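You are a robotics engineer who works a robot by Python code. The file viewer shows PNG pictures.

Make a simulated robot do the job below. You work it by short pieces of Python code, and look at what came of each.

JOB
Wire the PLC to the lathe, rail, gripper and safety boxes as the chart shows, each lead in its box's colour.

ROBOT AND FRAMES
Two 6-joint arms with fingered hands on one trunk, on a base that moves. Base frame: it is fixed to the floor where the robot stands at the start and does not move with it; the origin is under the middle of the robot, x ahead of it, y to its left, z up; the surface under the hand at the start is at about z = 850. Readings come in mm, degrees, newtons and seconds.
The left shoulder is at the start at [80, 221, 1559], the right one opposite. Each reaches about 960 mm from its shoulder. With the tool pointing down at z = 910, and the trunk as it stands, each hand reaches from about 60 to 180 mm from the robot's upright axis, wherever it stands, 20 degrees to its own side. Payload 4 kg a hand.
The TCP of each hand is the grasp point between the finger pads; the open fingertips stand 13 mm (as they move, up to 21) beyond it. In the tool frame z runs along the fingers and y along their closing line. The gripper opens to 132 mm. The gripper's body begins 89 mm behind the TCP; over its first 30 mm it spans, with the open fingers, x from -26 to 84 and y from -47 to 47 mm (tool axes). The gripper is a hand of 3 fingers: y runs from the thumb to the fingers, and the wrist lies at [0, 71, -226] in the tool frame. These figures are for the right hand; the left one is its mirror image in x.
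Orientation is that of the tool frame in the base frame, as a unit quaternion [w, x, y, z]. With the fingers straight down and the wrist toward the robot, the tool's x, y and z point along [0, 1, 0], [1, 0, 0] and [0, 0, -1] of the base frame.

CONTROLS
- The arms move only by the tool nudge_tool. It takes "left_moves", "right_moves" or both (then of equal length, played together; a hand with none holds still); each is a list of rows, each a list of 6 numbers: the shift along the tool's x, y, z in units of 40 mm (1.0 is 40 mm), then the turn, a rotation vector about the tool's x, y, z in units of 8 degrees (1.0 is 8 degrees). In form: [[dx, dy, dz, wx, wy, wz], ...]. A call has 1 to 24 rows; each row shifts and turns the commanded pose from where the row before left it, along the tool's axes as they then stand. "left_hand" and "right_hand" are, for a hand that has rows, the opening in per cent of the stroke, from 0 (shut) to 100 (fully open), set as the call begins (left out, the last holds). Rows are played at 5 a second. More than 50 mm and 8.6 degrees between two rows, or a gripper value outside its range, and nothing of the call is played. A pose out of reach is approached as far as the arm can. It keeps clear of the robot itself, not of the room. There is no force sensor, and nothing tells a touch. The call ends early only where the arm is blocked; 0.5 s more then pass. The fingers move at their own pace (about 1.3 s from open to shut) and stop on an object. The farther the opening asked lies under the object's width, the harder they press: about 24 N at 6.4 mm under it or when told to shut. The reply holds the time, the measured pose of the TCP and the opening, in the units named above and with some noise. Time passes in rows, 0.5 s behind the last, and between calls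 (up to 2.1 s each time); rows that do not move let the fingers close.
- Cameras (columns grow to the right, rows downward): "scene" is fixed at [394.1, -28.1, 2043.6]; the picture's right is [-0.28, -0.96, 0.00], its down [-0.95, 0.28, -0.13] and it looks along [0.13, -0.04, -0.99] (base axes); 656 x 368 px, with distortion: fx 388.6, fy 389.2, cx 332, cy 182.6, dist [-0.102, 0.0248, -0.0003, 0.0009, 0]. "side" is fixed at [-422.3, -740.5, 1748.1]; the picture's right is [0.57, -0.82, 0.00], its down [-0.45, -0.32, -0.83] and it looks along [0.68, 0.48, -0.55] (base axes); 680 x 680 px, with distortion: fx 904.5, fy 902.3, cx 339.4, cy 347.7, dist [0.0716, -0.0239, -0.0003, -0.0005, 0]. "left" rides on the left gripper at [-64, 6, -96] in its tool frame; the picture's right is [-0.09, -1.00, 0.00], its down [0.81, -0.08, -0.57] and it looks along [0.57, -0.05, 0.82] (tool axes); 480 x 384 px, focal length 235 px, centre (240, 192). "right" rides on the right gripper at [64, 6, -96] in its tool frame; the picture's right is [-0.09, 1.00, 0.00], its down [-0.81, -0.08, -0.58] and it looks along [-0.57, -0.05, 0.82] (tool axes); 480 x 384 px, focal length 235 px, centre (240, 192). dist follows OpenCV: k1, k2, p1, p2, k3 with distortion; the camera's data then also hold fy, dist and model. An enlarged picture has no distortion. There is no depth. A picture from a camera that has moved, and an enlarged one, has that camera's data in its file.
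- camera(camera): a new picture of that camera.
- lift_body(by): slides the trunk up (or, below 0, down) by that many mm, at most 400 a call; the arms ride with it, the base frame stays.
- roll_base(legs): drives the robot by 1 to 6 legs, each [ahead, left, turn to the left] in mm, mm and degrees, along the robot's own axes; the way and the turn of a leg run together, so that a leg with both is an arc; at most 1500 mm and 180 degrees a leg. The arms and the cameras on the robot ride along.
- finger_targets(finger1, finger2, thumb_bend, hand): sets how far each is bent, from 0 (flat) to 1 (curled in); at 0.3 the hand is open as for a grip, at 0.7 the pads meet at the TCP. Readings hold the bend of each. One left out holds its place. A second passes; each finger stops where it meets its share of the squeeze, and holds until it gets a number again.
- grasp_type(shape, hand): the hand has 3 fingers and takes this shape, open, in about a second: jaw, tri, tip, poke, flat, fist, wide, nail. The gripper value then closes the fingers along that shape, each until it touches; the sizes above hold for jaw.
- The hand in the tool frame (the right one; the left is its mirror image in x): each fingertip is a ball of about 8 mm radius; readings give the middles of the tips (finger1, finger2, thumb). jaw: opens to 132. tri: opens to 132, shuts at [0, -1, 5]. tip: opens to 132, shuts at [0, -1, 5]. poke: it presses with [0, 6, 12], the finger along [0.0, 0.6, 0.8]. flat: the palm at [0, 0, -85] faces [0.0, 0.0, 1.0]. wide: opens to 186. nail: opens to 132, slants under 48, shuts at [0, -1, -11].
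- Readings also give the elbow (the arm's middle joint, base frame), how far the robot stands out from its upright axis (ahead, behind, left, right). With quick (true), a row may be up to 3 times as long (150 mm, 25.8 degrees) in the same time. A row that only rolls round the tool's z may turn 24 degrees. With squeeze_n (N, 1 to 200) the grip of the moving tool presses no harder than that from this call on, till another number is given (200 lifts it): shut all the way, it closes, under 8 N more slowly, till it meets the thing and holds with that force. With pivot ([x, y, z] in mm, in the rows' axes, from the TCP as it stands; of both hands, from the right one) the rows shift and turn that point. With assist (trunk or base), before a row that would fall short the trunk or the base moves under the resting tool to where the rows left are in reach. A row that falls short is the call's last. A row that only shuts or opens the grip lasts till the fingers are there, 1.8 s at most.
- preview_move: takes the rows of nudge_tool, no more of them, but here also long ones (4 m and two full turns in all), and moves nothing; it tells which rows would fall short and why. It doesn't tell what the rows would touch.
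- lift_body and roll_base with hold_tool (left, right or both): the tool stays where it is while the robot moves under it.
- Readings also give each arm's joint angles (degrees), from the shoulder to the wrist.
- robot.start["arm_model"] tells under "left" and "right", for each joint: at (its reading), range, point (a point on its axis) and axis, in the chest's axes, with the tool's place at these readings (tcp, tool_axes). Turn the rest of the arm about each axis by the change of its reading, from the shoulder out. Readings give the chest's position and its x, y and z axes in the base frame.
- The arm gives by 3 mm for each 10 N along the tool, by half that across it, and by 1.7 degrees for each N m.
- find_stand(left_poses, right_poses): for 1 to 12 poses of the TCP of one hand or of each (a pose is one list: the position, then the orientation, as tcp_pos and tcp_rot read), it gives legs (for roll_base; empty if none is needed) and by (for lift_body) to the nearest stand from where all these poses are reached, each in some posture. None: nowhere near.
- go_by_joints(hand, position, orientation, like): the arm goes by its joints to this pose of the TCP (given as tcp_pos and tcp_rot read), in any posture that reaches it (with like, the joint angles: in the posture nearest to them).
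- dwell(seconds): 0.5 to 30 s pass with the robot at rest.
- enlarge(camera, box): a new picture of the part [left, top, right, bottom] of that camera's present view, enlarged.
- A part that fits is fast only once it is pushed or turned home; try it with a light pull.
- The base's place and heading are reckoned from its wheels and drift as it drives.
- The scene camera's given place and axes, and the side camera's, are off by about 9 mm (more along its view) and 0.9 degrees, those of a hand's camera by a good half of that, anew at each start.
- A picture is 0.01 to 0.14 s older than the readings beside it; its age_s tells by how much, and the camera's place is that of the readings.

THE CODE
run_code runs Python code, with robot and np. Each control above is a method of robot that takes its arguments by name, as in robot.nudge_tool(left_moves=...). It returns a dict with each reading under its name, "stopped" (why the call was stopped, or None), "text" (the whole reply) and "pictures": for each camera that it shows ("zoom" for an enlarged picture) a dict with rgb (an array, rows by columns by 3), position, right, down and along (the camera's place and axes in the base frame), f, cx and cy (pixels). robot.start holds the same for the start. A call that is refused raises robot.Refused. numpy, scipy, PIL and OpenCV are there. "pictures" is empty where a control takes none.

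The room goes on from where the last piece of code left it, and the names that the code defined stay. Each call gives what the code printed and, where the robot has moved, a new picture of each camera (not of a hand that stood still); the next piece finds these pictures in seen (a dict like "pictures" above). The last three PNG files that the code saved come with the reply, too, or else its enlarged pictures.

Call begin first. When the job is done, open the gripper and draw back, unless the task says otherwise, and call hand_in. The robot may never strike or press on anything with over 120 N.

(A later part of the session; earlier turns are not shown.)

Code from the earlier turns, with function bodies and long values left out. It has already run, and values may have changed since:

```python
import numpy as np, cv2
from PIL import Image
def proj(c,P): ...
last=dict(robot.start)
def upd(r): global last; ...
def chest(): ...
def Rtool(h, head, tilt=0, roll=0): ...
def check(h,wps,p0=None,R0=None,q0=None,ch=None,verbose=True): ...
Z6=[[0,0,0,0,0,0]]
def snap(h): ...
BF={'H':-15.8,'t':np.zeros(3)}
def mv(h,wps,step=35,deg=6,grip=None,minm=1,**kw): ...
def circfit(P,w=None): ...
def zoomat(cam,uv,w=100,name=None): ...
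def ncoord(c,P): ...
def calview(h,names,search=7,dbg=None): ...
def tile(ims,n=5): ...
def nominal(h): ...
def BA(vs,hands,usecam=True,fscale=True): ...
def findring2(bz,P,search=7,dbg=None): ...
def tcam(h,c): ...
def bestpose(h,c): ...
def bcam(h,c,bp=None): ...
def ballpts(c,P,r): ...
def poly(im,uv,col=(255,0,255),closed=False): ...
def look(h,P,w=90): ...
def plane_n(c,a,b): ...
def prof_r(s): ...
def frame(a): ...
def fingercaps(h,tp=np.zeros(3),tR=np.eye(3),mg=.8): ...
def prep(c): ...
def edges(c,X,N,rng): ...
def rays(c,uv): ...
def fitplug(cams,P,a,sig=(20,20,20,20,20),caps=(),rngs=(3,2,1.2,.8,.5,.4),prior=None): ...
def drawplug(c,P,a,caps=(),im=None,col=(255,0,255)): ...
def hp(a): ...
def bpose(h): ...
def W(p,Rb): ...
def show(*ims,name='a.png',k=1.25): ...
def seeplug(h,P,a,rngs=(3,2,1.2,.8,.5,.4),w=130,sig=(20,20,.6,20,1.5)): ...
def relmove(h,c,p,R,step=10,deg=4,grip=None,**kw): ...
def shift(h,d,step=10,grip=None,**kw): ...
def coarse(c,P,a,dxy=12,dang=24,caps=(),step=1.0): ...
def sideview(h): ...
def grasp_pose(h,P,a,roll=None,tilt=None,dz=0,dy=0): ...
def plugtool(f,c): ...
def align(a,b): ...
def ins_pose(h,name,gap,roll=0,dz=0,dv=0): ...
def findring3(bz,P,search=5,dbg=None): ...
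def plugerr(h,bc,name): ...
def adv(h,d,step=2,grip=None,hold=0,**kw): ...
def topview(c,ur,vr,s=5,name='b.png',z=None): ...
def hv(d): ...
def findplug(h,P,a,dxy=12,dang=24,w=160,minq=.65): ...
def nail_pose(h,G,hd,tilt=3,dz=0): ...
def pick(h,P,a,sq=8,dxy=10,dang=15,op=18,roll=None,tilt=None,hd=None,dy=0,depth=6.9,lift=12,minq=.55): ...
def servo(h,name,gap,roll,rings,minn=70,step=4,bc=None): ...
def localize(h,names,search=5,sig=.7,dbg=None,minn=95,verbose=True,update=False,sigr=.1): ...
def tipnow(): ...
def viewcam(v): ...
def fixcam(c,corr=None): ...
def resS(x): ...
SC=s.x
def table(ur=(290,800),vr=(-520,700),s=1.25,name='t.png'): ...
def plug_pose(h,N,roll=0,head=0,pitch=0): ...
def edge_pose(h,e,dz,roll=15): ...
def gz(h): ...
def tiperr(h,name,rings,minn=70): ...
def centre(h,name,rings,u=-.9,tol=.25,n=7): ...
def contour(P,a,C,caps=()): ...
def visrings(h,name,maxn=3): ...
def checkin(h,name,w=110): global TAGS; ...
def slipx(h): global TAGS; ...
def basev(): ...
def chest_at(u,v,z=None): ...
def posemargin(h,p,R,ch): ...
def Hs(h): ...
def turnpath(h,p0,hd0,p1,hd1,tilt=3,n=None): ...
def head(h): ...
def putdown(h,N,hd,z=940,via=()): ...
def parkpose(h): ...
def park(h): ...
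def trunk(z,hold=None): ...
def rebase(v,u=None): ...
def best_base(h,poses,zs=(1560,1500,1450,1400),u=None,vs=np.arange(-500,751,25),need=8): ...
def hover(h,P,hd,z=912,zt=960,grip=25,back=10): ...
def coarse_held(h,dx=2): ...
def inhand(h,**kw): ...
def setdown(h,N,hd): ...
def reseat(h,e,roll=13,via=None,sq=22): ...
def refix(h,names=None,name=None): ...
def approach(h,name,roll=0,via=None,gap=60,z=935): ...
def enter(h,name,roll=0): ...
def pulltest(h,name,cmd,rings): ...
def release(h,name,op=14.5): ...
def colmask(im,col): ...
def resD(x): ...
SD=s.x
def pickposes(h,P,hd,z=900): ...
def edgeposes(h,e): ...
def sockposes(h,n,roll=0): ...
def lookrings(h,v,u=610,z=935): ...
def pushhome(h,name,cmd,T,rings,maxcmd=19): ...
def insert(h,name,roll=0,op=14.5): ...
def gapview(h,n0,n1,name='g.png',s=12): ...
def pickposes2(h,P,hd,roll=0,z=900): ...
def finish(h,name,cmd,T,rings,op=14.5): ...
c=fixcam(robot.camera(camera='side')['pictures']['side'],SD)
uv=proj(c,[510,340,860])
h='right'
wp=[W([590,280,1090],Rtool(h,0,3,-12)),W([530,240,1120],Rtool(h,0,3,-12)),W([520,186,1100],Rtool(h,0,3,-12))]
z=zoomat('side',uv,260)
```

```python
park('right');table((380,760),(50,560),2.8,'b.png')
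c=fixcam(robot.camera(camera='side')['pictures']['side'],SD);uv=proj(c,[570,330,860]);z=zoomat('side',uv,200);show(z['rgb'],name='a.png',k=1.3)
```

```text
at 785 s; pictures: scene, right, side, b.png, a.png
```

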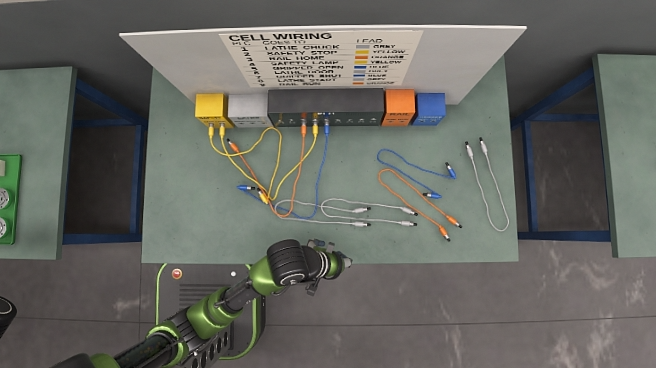

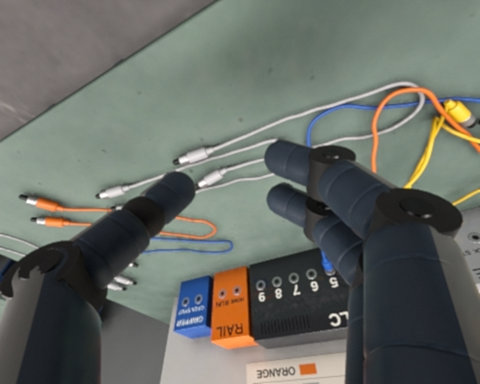

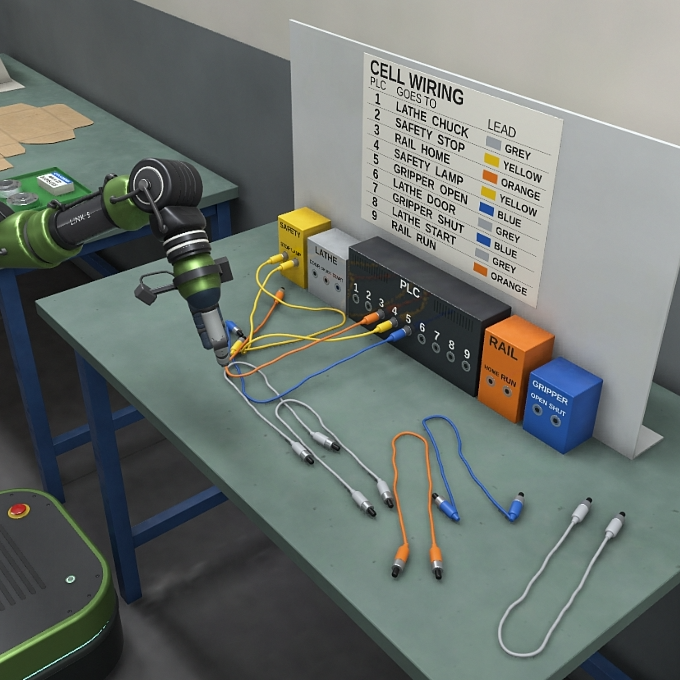

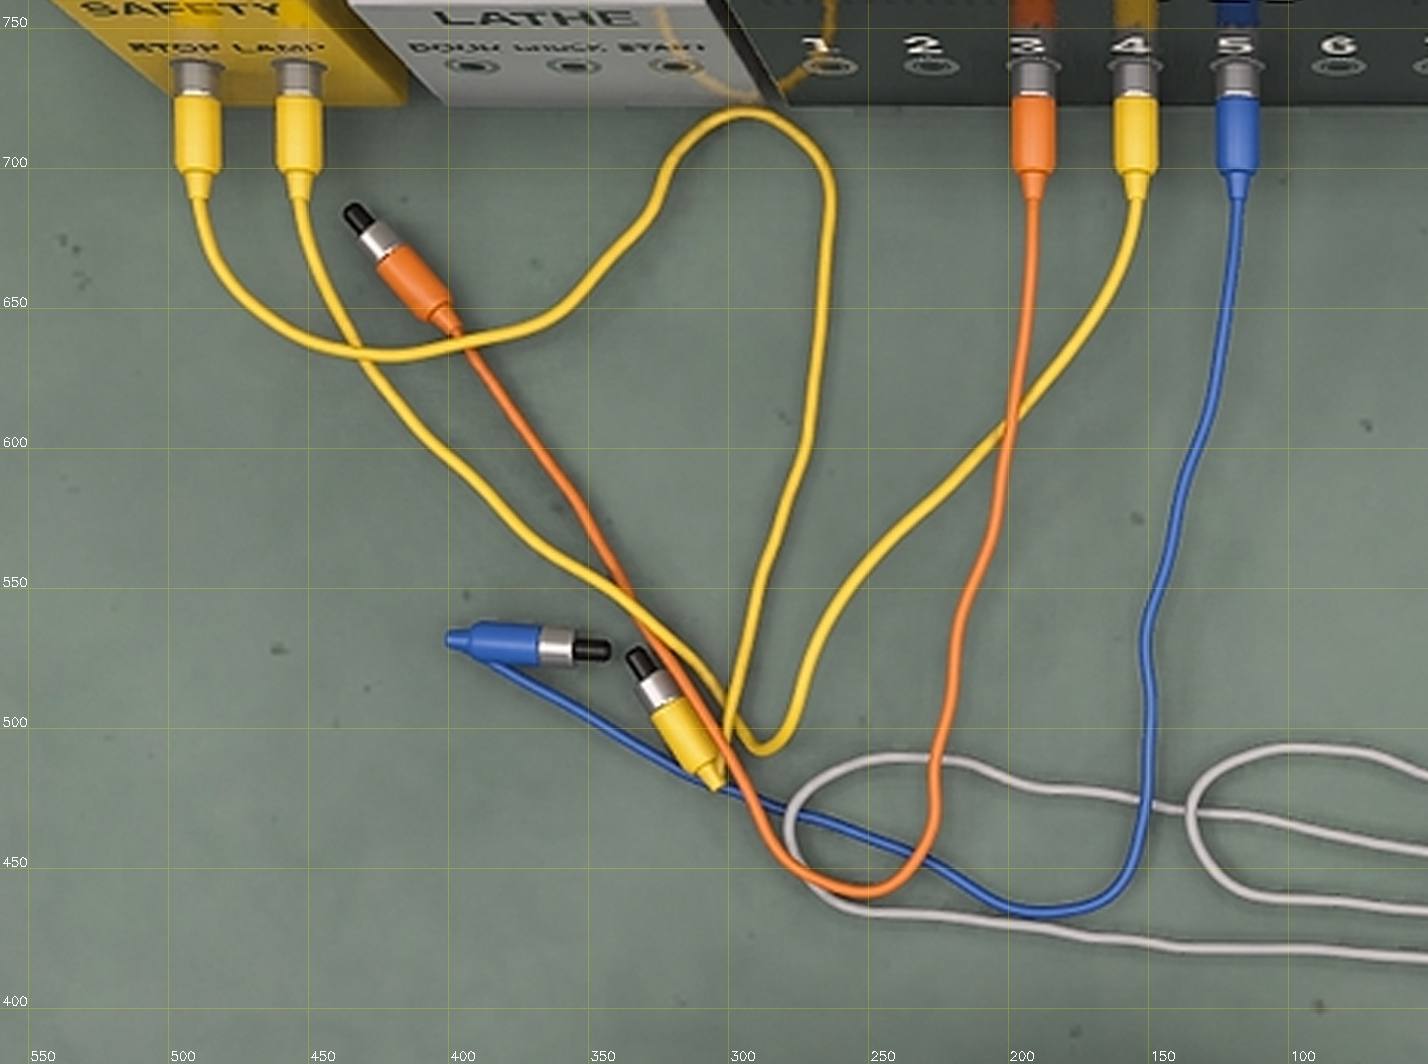

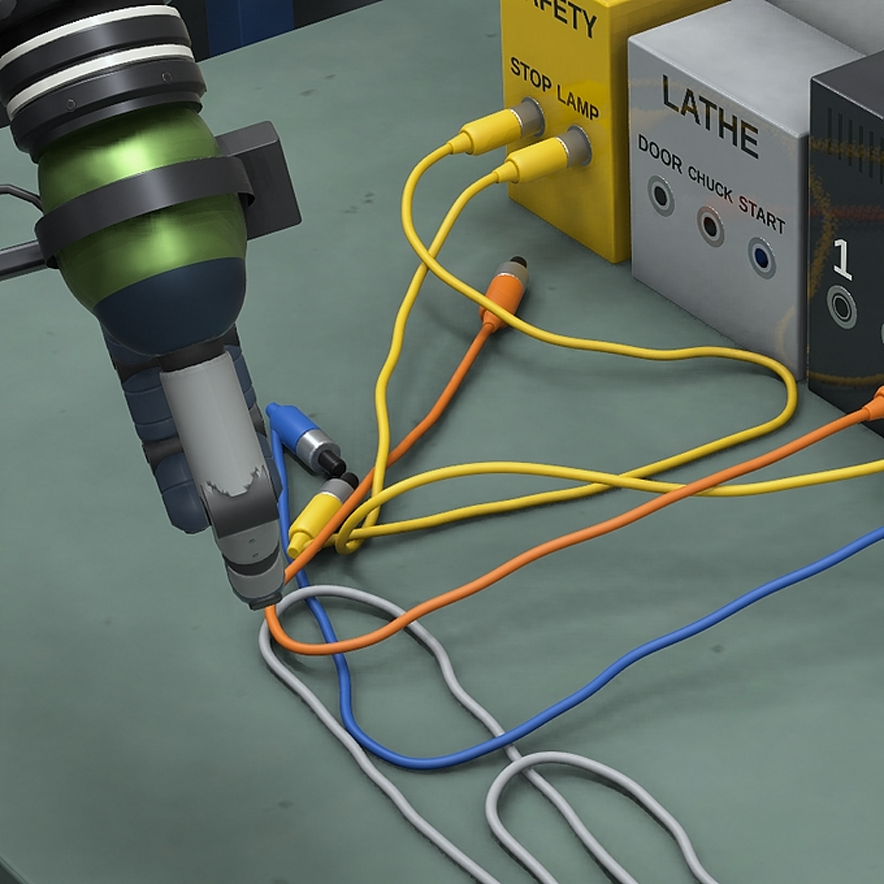

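```python
from scipy import ndimage as ndi
def twoviews(P,w=130):
    c0=fixcam(robot.camera(camera='scene')['pictures']['scene'],SC);c1=fixcam(robot.camera(camera='side')['pictures']['side'],SD)
    return fixcam(zoomat('scene',proj(c0,P),w*.85),SC),fixcam(zoomat('side',proj(c1,P),w*1.7),SD)
def cab3d(cams,col,u,vr,zr=(850,915),axis=0):
    vs=np.arange(vr[0],vr[1],.5);zs=np.arange(zr[0],zr[1],.5);V,Z=np.meshgrid(vs,zs)
    X=np.c_[np.full(V.size,u),V.ravel(),Z.ravel()] if axis==0 else np.c_[V.ravel(),np.full(V.size,u),Z.ravel()];m=np.ones(len(X),bool)
    for c in cams:
        M=colmask(c['rgb'],col);uv=np.round(proj(c,X)).astype(int);ok=(uv[:,0]>=0)&(uv[:,1]>=0)&(uv[:,0]<M.shape[1])&(uv[:,1]<M.shape[0])
        mm=np.zeros(len(X),bool);mm[ok]=M[uv[ok,1],uv[ok,0]];m&=mm
    L,n=ndi.label(m.reshape(V.shape));return [np.round(X[(L==i+1).ravel()].mean(0),1) for i in range(n) if (L==i+1).sum()>8]
cams=twoviews([560,270,865],150)
for u in (660,620,580,560,540,520,500,480,460):
    print(u,'orange',cab3d(cams,'orange',u,(170,420)),'yellow',cab3d(cams,'yellow',u,(140,300)))
show(cams[0]['rgb'],cams[1]['rgb'][:cams[0]['rgb'].shape[0]],k=1) if 0 else Image.fromarray(cams[1]['rgb']).save('a.png')
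```

```text
660 orange [array([660. , 410.3, 862.6]), array([660. , 187. , 901.1])] yellow [array([660. , 266.4, 852.7]), array([660. , 155.3, 899.3]), array([660. , 257.4, 903.5])]
620 orange [array([620. , 381.8, 857. ]), array([620. , 379. , 865.7]), array([620. , 192.2, 896.1])] yellow [array([620. , 270. , 852.3]), array([620. , 181.4, 891.6])]
580 orange [array([580. , 353.4, 856.4]), array([580. , 199.4, 890.9])] yellow [array([580. , 280.3, 852.9]), array([580. , 276.6, 869.1]), array([580. , 216.8, 894.3])]
560 orange [array([560. , 342.2, 857.4]), array([560. , 204.1, 886.4])] yellow [array([560. , 286.9, 853.2]), array([560. , 281.9, 875.1]), array([560. , 241.9, 881.7]), array([560. , 238.4, 895.3])]
540 orange [array([540. , 213. , 881.1])] yellow [array([540. , 291.7, 854. ]), array([540. , 259.4, 875.2]), array([540. , 286.9, 877.8]), array([540. , 254.1, 897.2])]
520 orange [array([520. , 317.7, 861.3]), array([520. , 217. , 876.5])] yellow [array([520. , 295.8, 855.8]), array([520. , 268.8, 872.9]), array([520. , 291.9, 875. ]), array([520. , 264.6, 895.7])]
500 orange [array([500. , 304.8, 863. ]), array([500. , 221.1, 871.2])] yellow [array([500. , 294.9, 857. ]), array([500. , 295.3, 864.6]), array([500. , 270.8, 894.5])]
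480 orange [array([480. , 293.4, 862.8]), array([480. , 225.1, 867.4])] yellow [array([480. , 299. , 868.9]), array([480. , 298.3, 875.8])]
460 orange [array([460. , 227.8, 863.3])] yellow []
at 785 s; pictures: a.png
```

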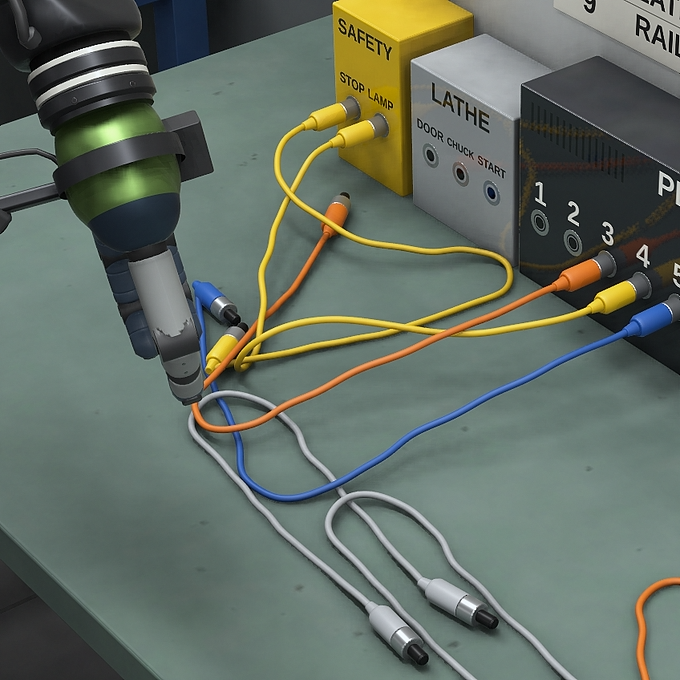

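```python
h='right';p,R=bpose(h)
mv(h,turnpath(h,p,head(h),[515,217,960],-11)+[W([515,217,915],Rtool(h,-11,3))],step=35,grip=20)
upd(robot.dwell(seconds=.5))
c=bcam(h,snap(h));im=c['rgb'].copy();poly(im,proj(c,[[540,213,881],[520,217,876.5],[500,221,871]]));show(im,k=1.5)
```

```text
at 788 s; pictures: scene, right, side, a.png
```

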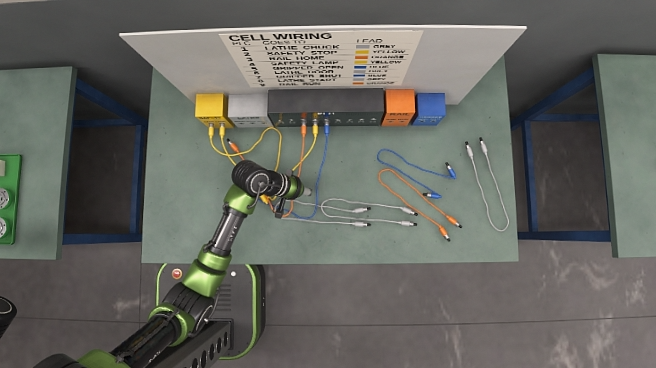

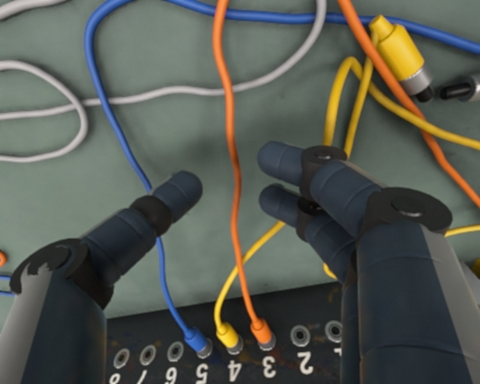

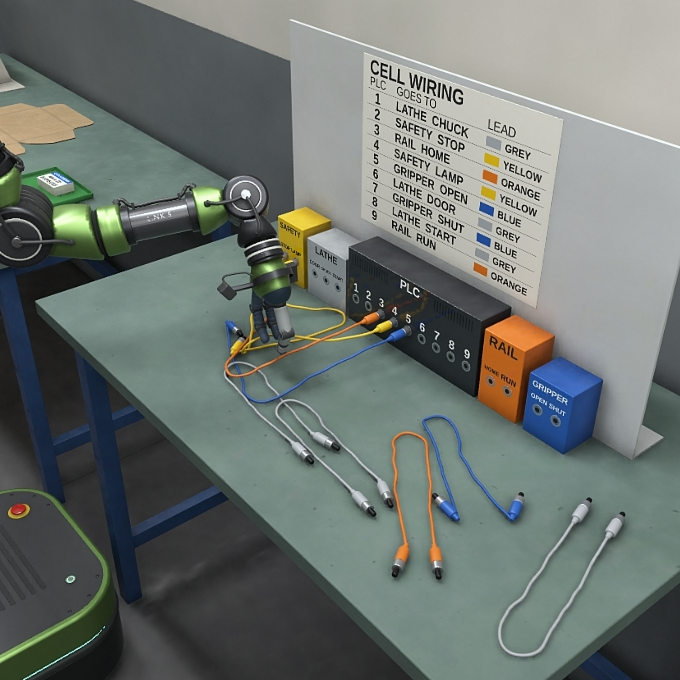

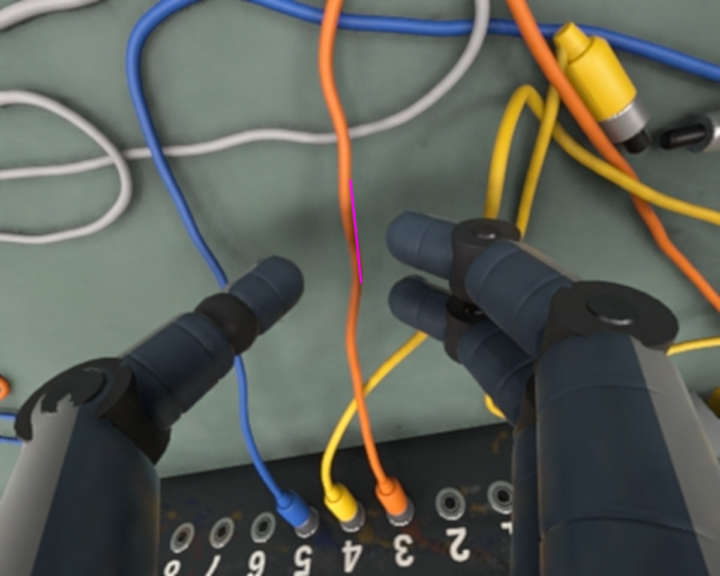

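```python
mv(h,[W([520,215,890],Rtool(h,-11,3)),W([520,215,866],Rtool(h,-11,3))],step=8,grip=14)
upd(robot.nudge_tool(right_moves=Z6*5,right_hand=0,squeeze_n=8))
mv(h,[W([515,218,905],Rtool(h,-15,3)),W([490,228,950],Rtool(h,-30,3))],step=10,deg=4)
print(last['right_grip_width'])
z=zoomat('side',uv,240);show(z['rgb'],name='a.png',k=1)
```

```text
0.0
at 795 s; pictures: scene, right, side, a.png
```

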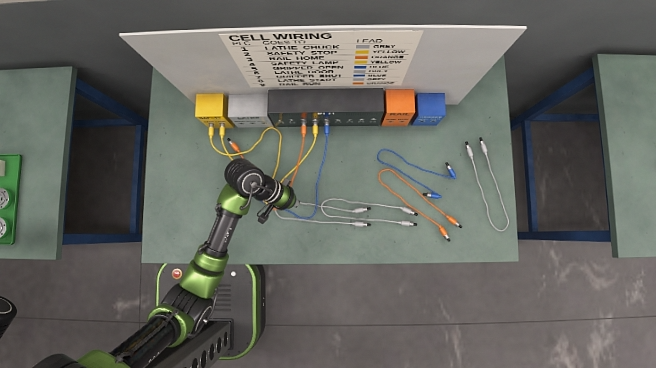

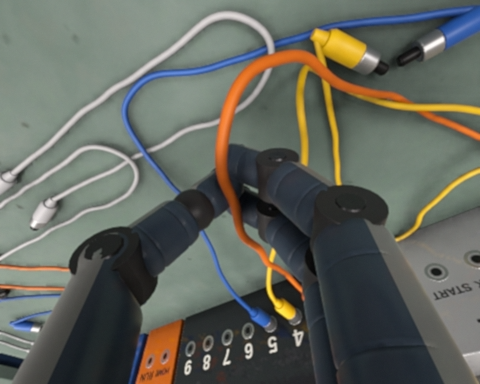

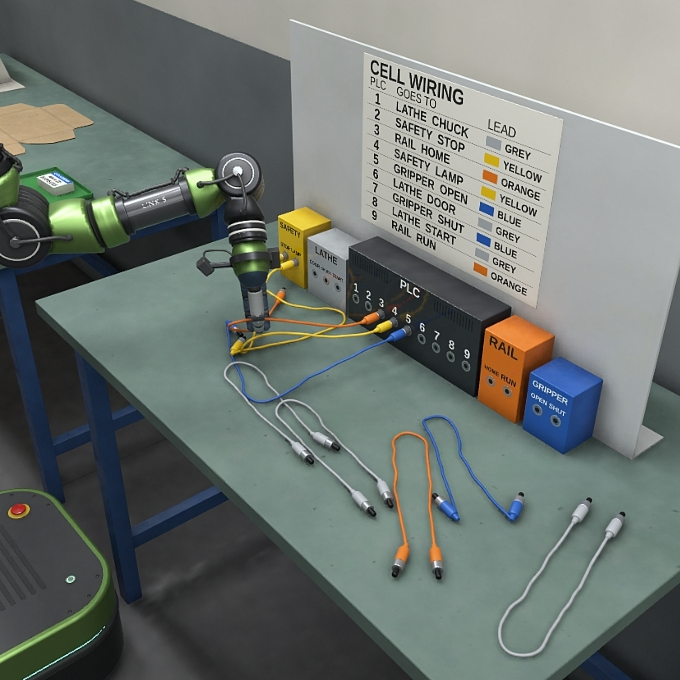

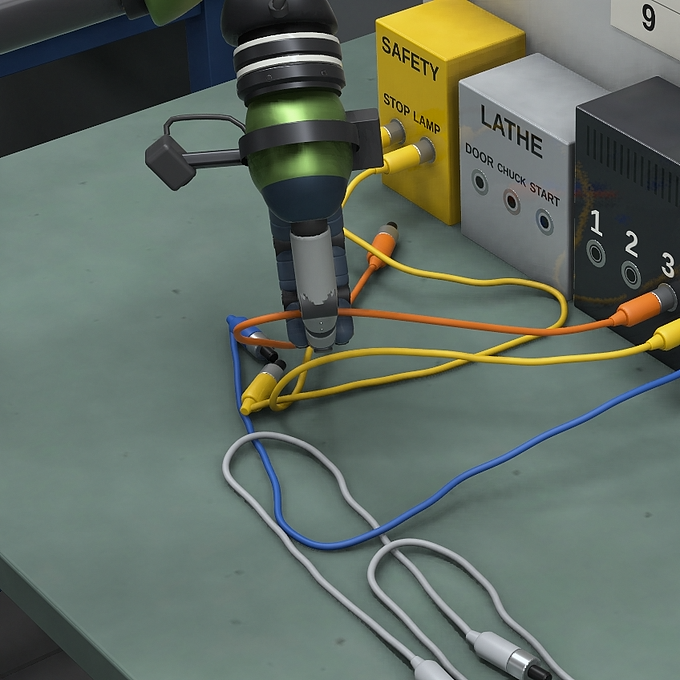

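```python
ims=[]
for q,hd in (([440,240,975],-42),([405,255,995],-48)):
    mv(h,[W(q,Rtool(h,hd,3))],step=8,deg=4);upd(robot.dwell(seconds=.5));ims.append(zoomat('side',uv,240)['rgb'])
show(*ims,k=1)
```

```text
right worst margin (-3.0, 5, array([459.85, 126.19, 995.  ])) jump 2.5 end q [  27.95   -0.82    0.    113.26  -44.11 -117.99  -87.82]
Traceback (most recent call last):
  File "code119", line 3, in <module>
    mv(h,[W(q,Rtool(h,hd,3))],step=8,deg=4);upd(robot.dwell(seconds=.5));ims.append(zoomat('side',uv,240)['rgb'])
    ~~^^^^^^^^^^^^^^^^^^^^^^^^^^^^^^^^^^^^^
  File "code11", line 8, in mv
    if m<minm: check(h,wps);raise Exception('margin')
                            ^^^^^^^^^^^^^^^^^^^^^^^^^
Exception: margin
at 798 s; pictures: scene, right, side, 1826_zoom.png
```

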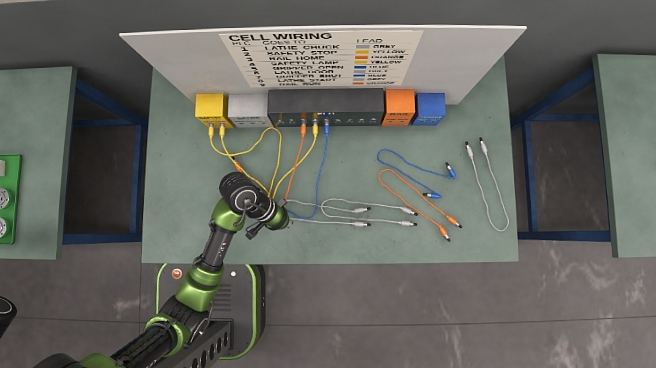

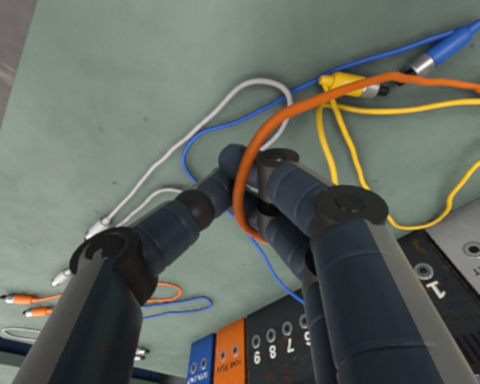

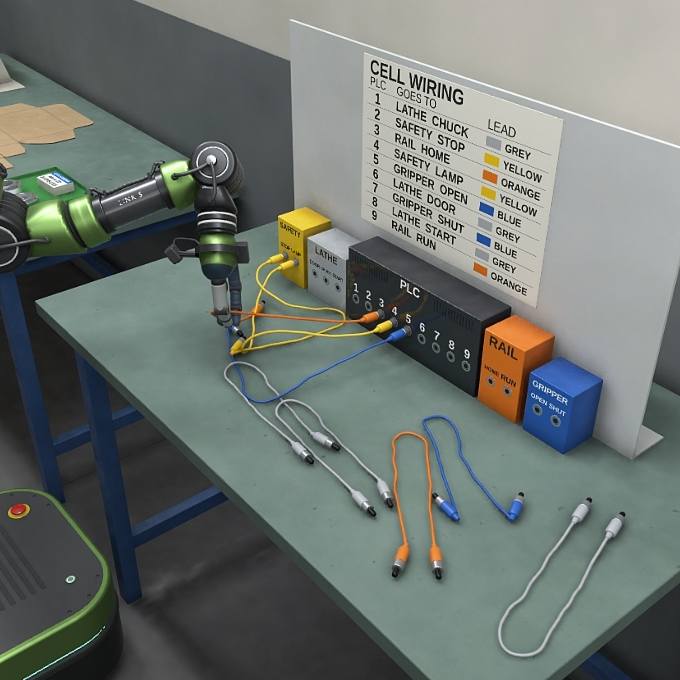

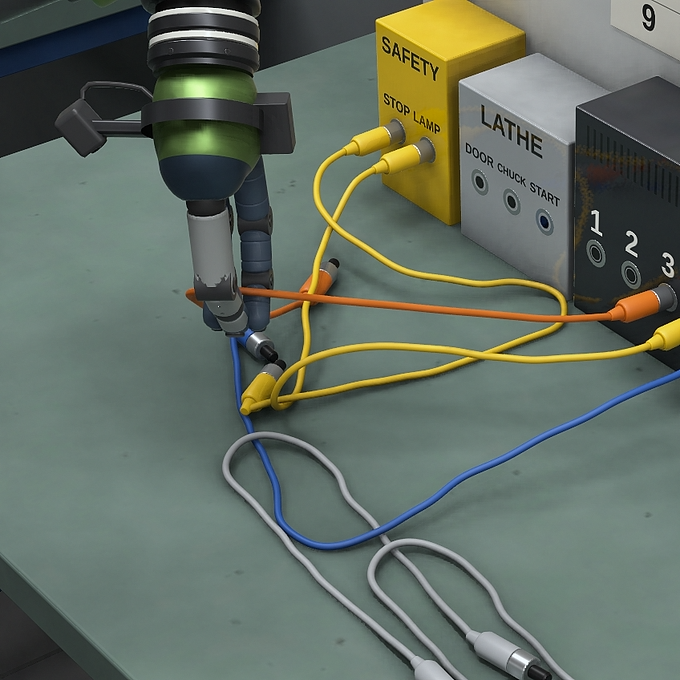

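```python
ims=[]
wp=[W([460,320,975],Rtool(h,-30,10)),W([470,410,975],Rtool(h,-25,10)),W([450,450,970],Rtool(h,-25,10))]
check(h,wp+[W([425,475,965],Rtool(h,-25,10))])
mv(h,wp,step=10,deg=4);upd(robot.dwell(seconds=.5));ims.append(zoomat('side',uv,280)['rgb'])
mv(h,[W([428,472,965],Rtool(h,-25,10))],step=8,deg=4);upd(robot.dwell(seconds=.5));ims.append(zoomat('side',uv,280)['rgb'])
show(*ims,k=1)
```

```text
right worst margin (-6.0, 5, array([539.22, 332.34, 965.  ])) jump 3.0 end q [ -14.14  -11.23    0.    117.99  -42.49 -121.    -64.58]
right worst margin (-3.3, 5, array([556.43, 301.46, 970.  ])) jump 3.0 end q [  -8.71   -8.12    0.    115.95  -43.44 -118.25  -69.79]
Traceback (most recent call last):
  File "code120", line 4, in <module>
    mv(h,wp,step=10,deg=4);upd(robot.dwell(seconds=.5));ims.append(zoomat('side',uv,280)['rgb'])
    ~~^^^^^^^^^^^^^^^^^^^^
  File "code11", line 8, in mv
    if m<minm: check(h,wps);raise Exception('margin')
                            ^^^^^^^^^^^^^^^^^^^^^^^^^
Exception: margin
at 798 s; pictures: none, as the robot has not moved
```

```python
ch=chest()
for hd in (-35,-20,-5,10):
    print(hd,[(t,r,round(posemargin(h,[428,472,965],Rtool(h,hd,t,r),ch))) for t in (-10,0,15,30) for r in (-15,0,15)])
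```

```text
-35 [(-10, -15, -26), (-10, 0, -20), (-10, 15, -13), (0, -15, -22), (0, 0, -16), (0, 15, -7), (15, -15, -17), (15, 0, -10), (15, 15, 1), (30, -15, -13), (30, 0, -4), (30, 15, 8)]
-20 [(-10, -15, -18), (-10, 0, -13), (-10, 15, -8), (0, -15, -14), (0, 0, -8), (0, 15, -1), (15, -15, -7), (15, 0, 0), (15, 15, 10), (30, -15, -1), (30, 0, 8), (30, 15, 20)]
-5 [(-10, -15, -9), (-10, 0, -5), (-10, 15, -2), (0, -15, -4), (0, 0, 1), (0, 15, 5), (15, -15, 5), (15, 0, 12), (15, 15, 19), (30, -15, 13), (30, 0, 22), (30, 15, 18)]
10 [(-10, -15, 1), (-10, 0, 3), (-10, 15, 4), (0, -15, 7), (0, 0, 10), (0, 15, 11), (15, -15, 18), (15, 0, 21), (15, 15, 20), (30, -15, 24), (30, 0, 19), (30, 15, 18)]
at 798 s; pictures: none, as the robot has not moved
```

```python
ims=[];Rq=Rtool(h,-18,22,12)
wp=[W([460,320,975],Rtool(h,-26,16,8)),W([470,410,975],Rq),W([450,450,970],Rq)]
check(h,wp+[W([425,475,965],Rq)])
mv(h,wp,step=10,deg=4);upd(robot.dwell(seconds=.5));ims.append(zoomat('side',uv,280)['rgb'])
mv(h,[W([428,472,965],Rq)],step=8,deg=4);upd(robot.dwell(seconds=.5));ims.append(zoomat('side',uv,280)['rgb'])
show(*ims,k=1)
```

```text
right worst margin (5.5, 5, array([497.62, 116.58, 975.56])) jump 3.5 end q [ -11.17  -22.84    0.    126.62  -34.79 -100.94  -57.81]
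at 809 s; pictures: scene, right, side, a.png
```

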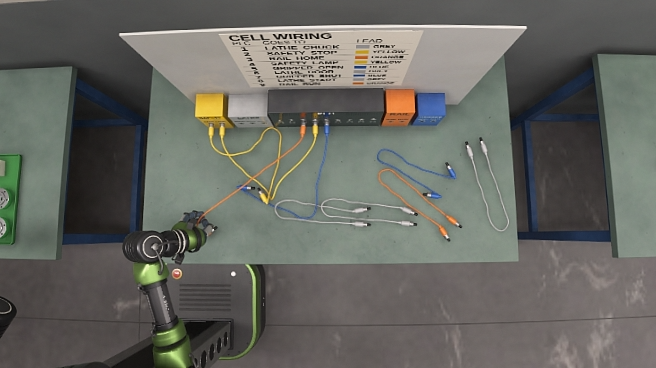

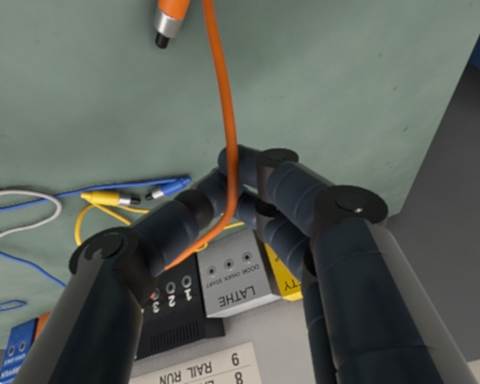

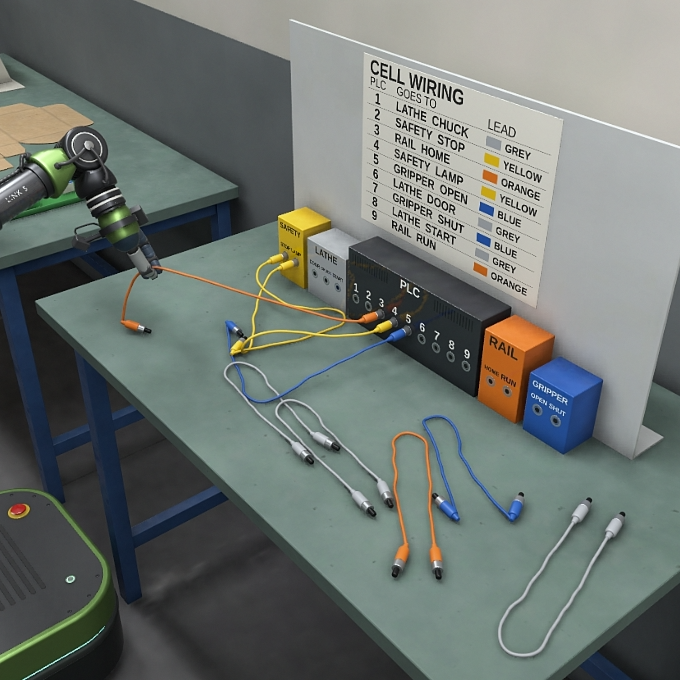

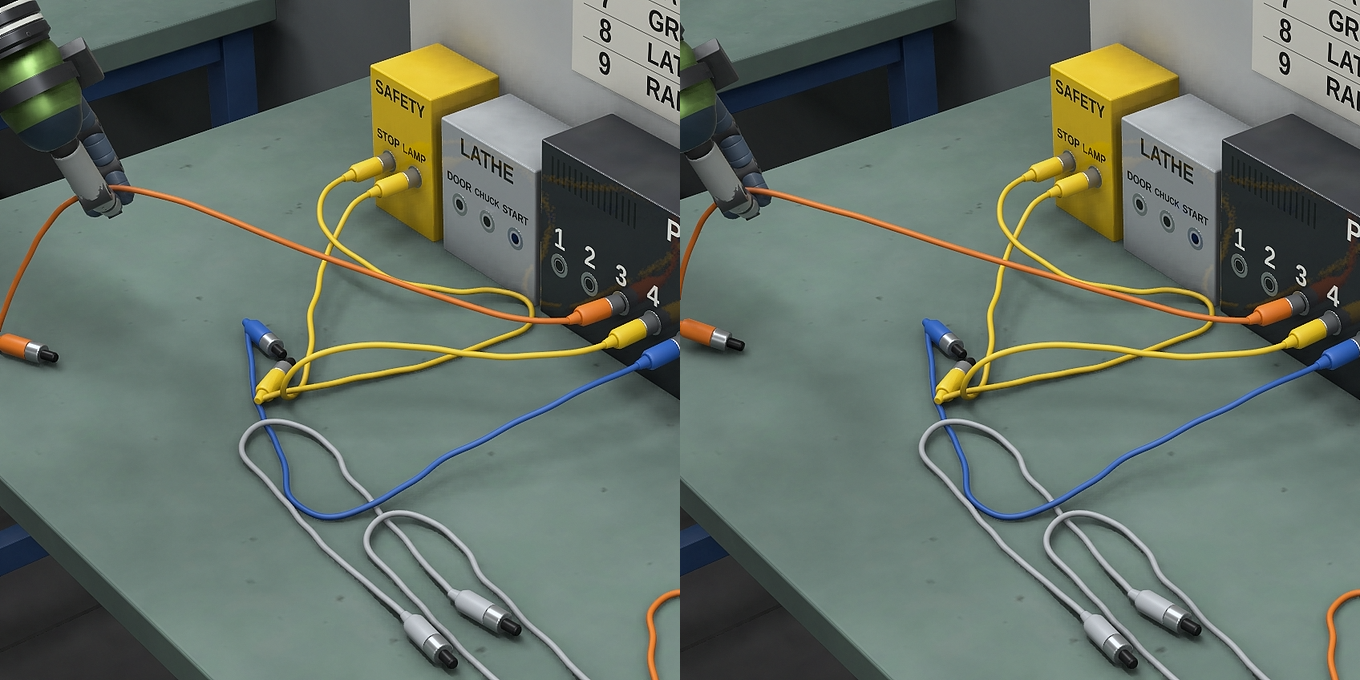

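```python
Rq=Rtool(h,-10,14,6)
mv(h,[W([470,500,940],Rq),W([485,505,900],Rq),W([485,505,872],Rq)],step=8,deg=4)
upd(robot.nudge_tool(right_moves=Z6*4,right_hand=22));adv(h,[0,0,70],step=15)
park(h);table()
```

```text
right worst margin (-7.3, 5, array([ 604.9,  344.3, 1000. ])) jump 6.2 end q [  56.05   -0.96    0.    118.79  -26.57  -86.02 -127.55]
Traceback (most recent call last):
  File "code123", line 4, in <module>
    park(h);table()
    ~~~~^^^
  File "code63", line 10, in park
    mv(h,wp,step=40,deg=7,grip=25)
    ~~^^^^^^^^^^^^^^^^^^^^^^^^^^^^
  File "code11", line 8, in mv
    if m<minm: check(h,wps);raise Exception('margin')
                            ^^^^^^^^^^^^^^^^^^^^^^^^^
Exception: margin
at 817 s; pictures: scene, right, side
```

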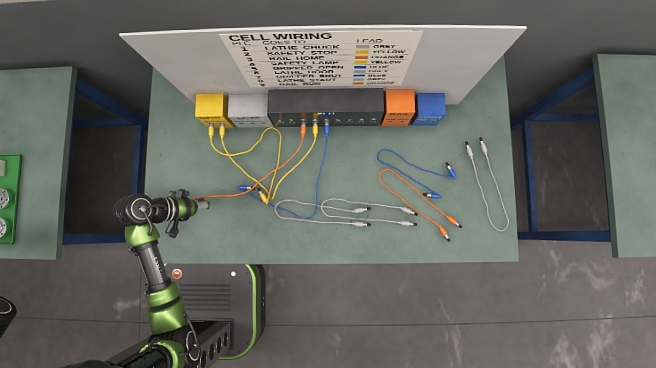

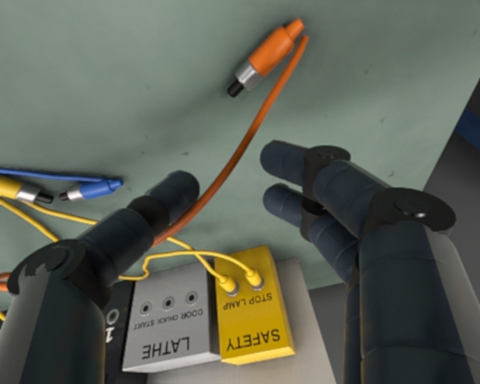

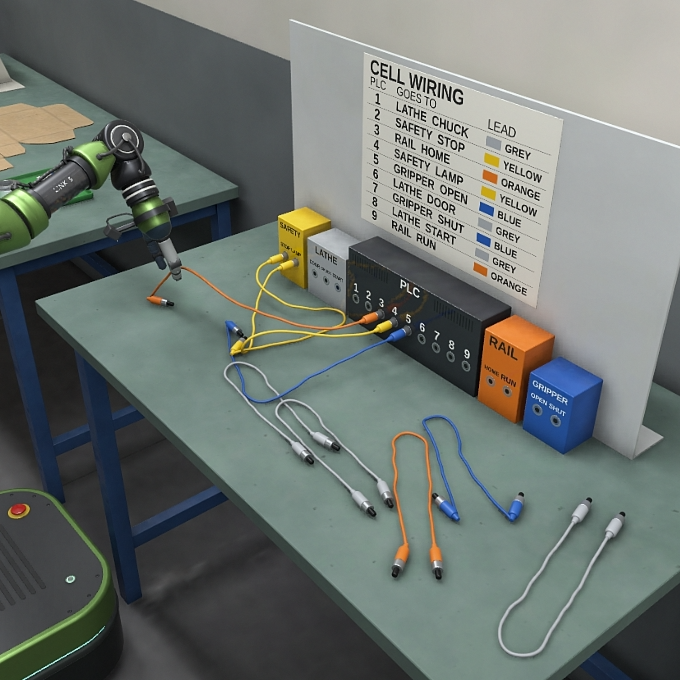

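```python
mv(h,[W([485,505,872],Rq)],step=10)
upd(robot.nudge_tool(right_moves=Z6*4,right_hand=55));mv(h,[W([485,490,875],Rq),W([490,485,940],Rq)],step=10)
show(snap(h)['rgb'],k=1)
```

```text
at 825 s; pictures: scene, right, side, a.png
```

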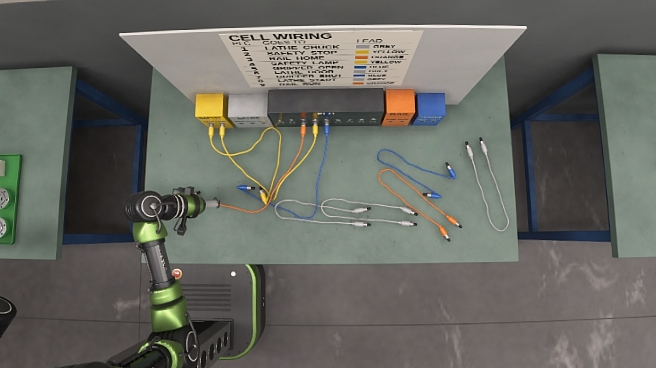

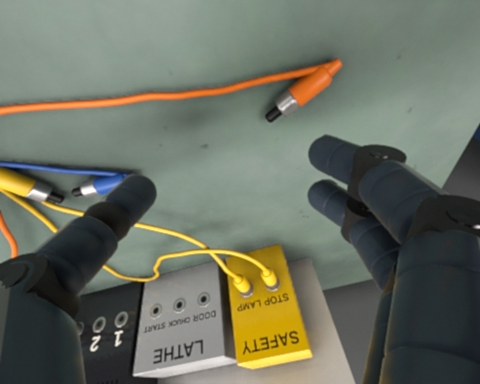

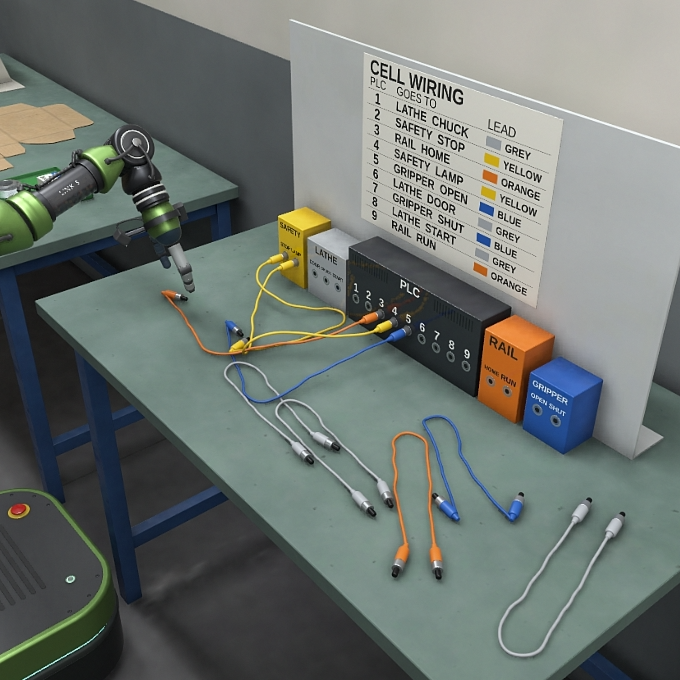

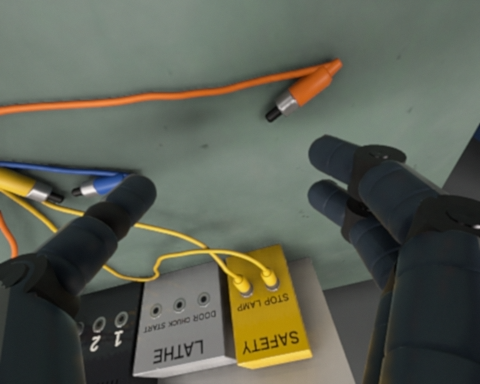

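```python
c=bcam(h,snap(h));topview(c,(400,580),(300,580),s=4,name='b.png')
for hh in ('right','left'):
  for hd in (-55,-10,20):
    print(hh,hd);best_base(hh,pickposes(hh,(480,510),hd),zs=(1560,1500),vs=np.arange(-300,901,25))
```

```text
right -55
  z 1560 best v 900 margin 5.9 ok []
  z 1500 best v 900 margin -2.6 ok []
right -10
  z 1560 best v 900 margin 33.6 ok [(650, 900)]
  z 1500 best v 900 margin 25.8 ok [(750, 900)]
right 20
  z 1560 best v 825 margin 47.4 ok [(350, 900)]
  z 1500 best v 900 margin 41.1 ok [(300, 300), (525, 900)]
left -55
  z 1560 best v 425 margin 47.0 ok [(-175, -25), (175, 725)]
  z 1500 best v 425 margin 38.8 ok [(-225, -50), (175, 775)]
left -10
  z 1560 best v 125 margin 47.5 ok [(-200, 650)]
  z 1500 best v 50 margin 45.5 ok [(-250, 400)]
left 20
  z 1560 best v -50 margin 42.4 ok [(-175, 300)]
  z 1500 best v -150 margin 42.2 ok [(-250, 200)]
at 825 s; pictures: b.png
```

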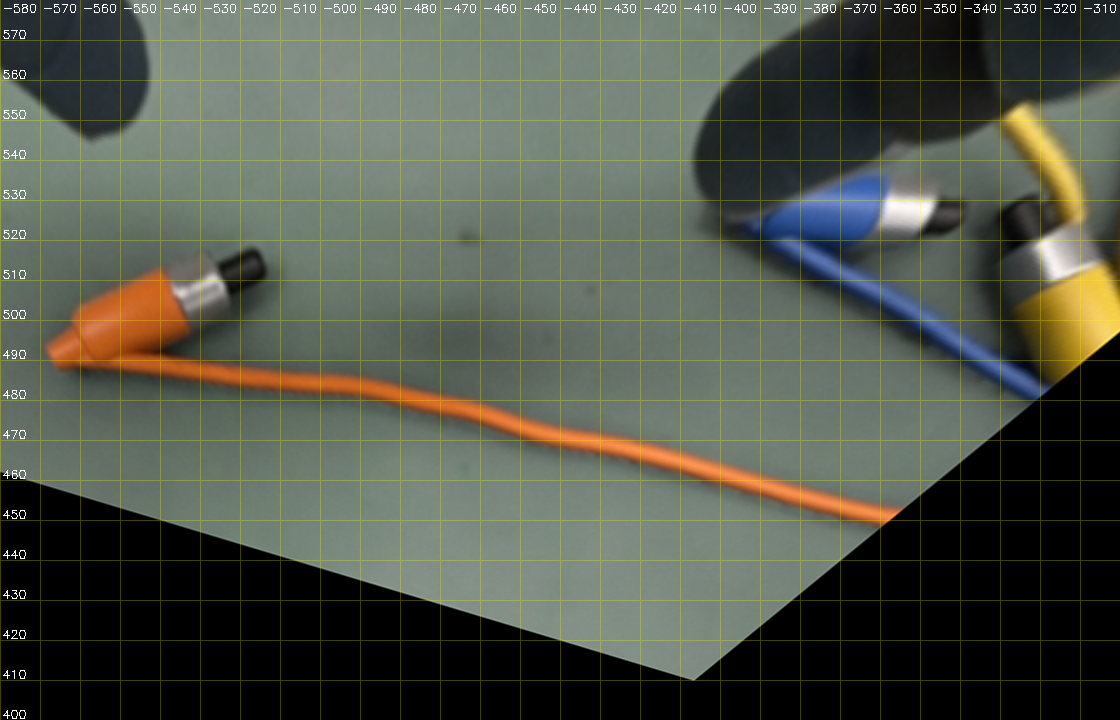

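```python
def tipto(h,X,R,i=2): return np.array(X,float)-R@np.array(last[h+'_fingertips'][i])
def swing(h,T,th0,th1,R,r0=55,r1=42,off=14,i=2,zb=859.5,start=None,step=5):
    s=np.sign(th1-th0);T=np.array([T[0],T[1],zb]);pts=[]
    for k,th in enumerate(np.linspace(th0,th1,7)):
        r=r0 if k==0 else r1;pts.append(T+r*hv(th)+off*hv(th-90*s))
    if start is not None: pts[0]=np.array([start[0],start[1],zb])
    wp=[W(tipto(h,pts[0]+[0,0,45],R,i),R),W(tipto(h,pts[0]+[0,0,12],R,i),R)];wp2=[W(tipto(h,q,R,i),R) for q in pts]+[W(tipto(h,pts[-1]+5*hv(th1-90*s),R,i),R),W(tipto(h,pts[-1]+5*hv(th1-90*s)+[0,0,25],R,i),R)]
    if check(h,wp+wp2,verbose=False)[0]<1: check(h,wp+wp2);raise Exception('margin')
    mv(h,wp,step=20);mv(h,wp2,step=step);adv(h,[0,0,40],step=20)
print(last['right_fingertips'])
swing(h,(492,572),-66,18,Rtool(h,15,3,3),start=(500,514))
c=bcam(h,snap(h));topview(c,(420,640),(420,680),s=3.5,name='b.png')
```

```text
[[11.9, 43.5, 4.5], [-11.9, 45.3, 4.7], [0.0, -45.3, 3.7]]
at 834 s; pictures: scene, right, side, b.png
```

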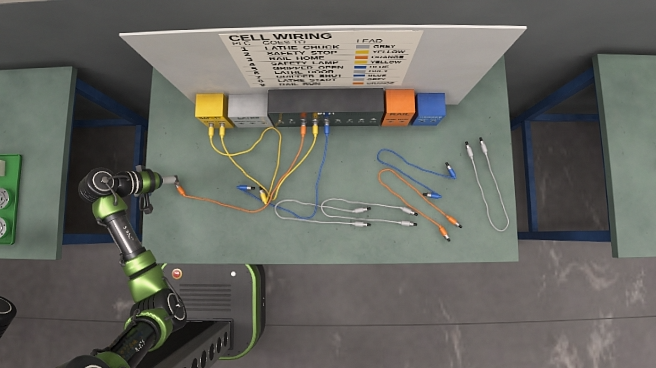

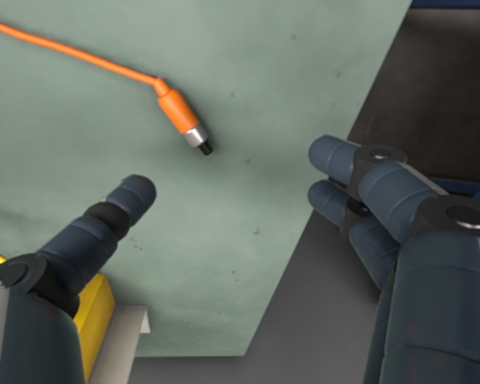

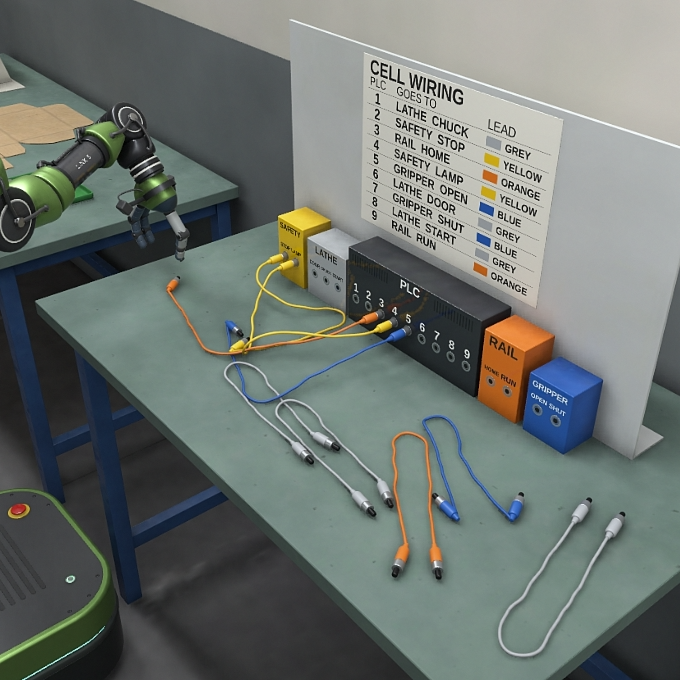

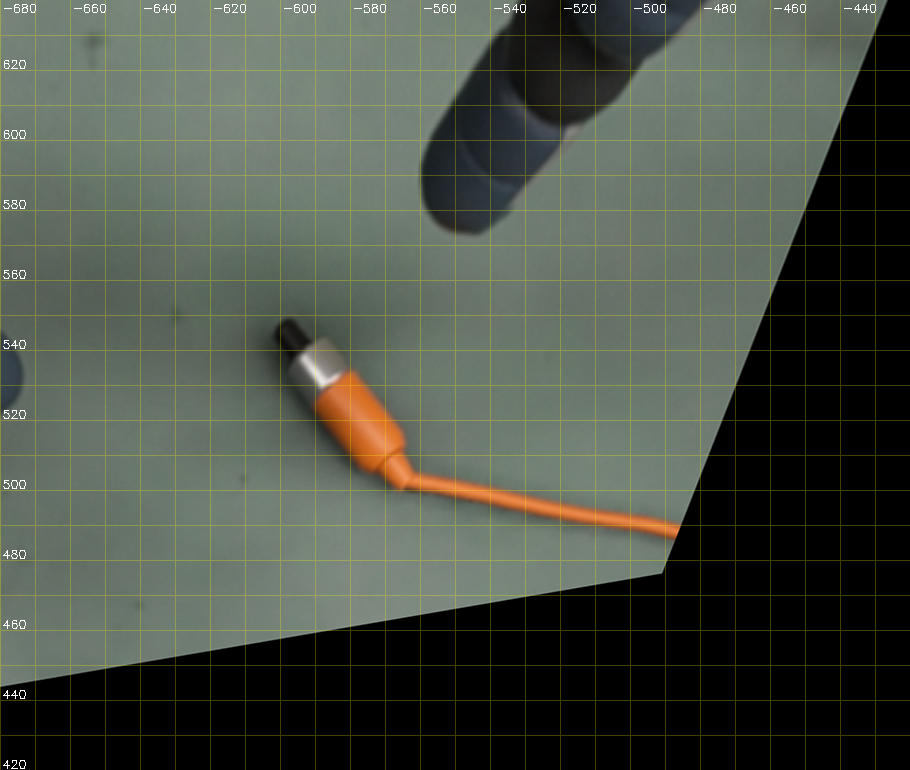

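```python
hover(h,(541,593),36,zt=940)
pick(h,(541,593),hv(36),sq=6,op=19,lift=15)
wp=[W([520,560,940],Rtool(h,30,3)),W([530,520,1040],Rtool(h,25,10)),W([540,470,1100],Rtool(h,20,15))]
mv(h,wp,step=18,deg=5)
```

```text
plug [537.87 592.35 858.29] (38.4, -0.6) coarse 0.87 inl 0.98 169
plug [537.49 593.06 857.77] (38.4, -1.0) coarse 0.89 inl 0.99 165
plug [537.7  592.09 858.29] (38.3, -0.7) coarse 0.84 inl 0.96 163
 in tool [-22.68  -0.72   8.55] [ 0.   -0.74  6.99] err [-0.24 -0.47  0.39]
held: nut [-22.77   0.04   8.99] tip [-34.74   0.01   9.88] yaw -0.1 pitch 4.2 inl 0.87 108 w 12.4
[[11.5, 14.1, 4.0], [-12.4, 14.0, 5.3], [0.8, -13.6, 3.0]]
at 847 s; pictures: scene, right, side, a.png
```

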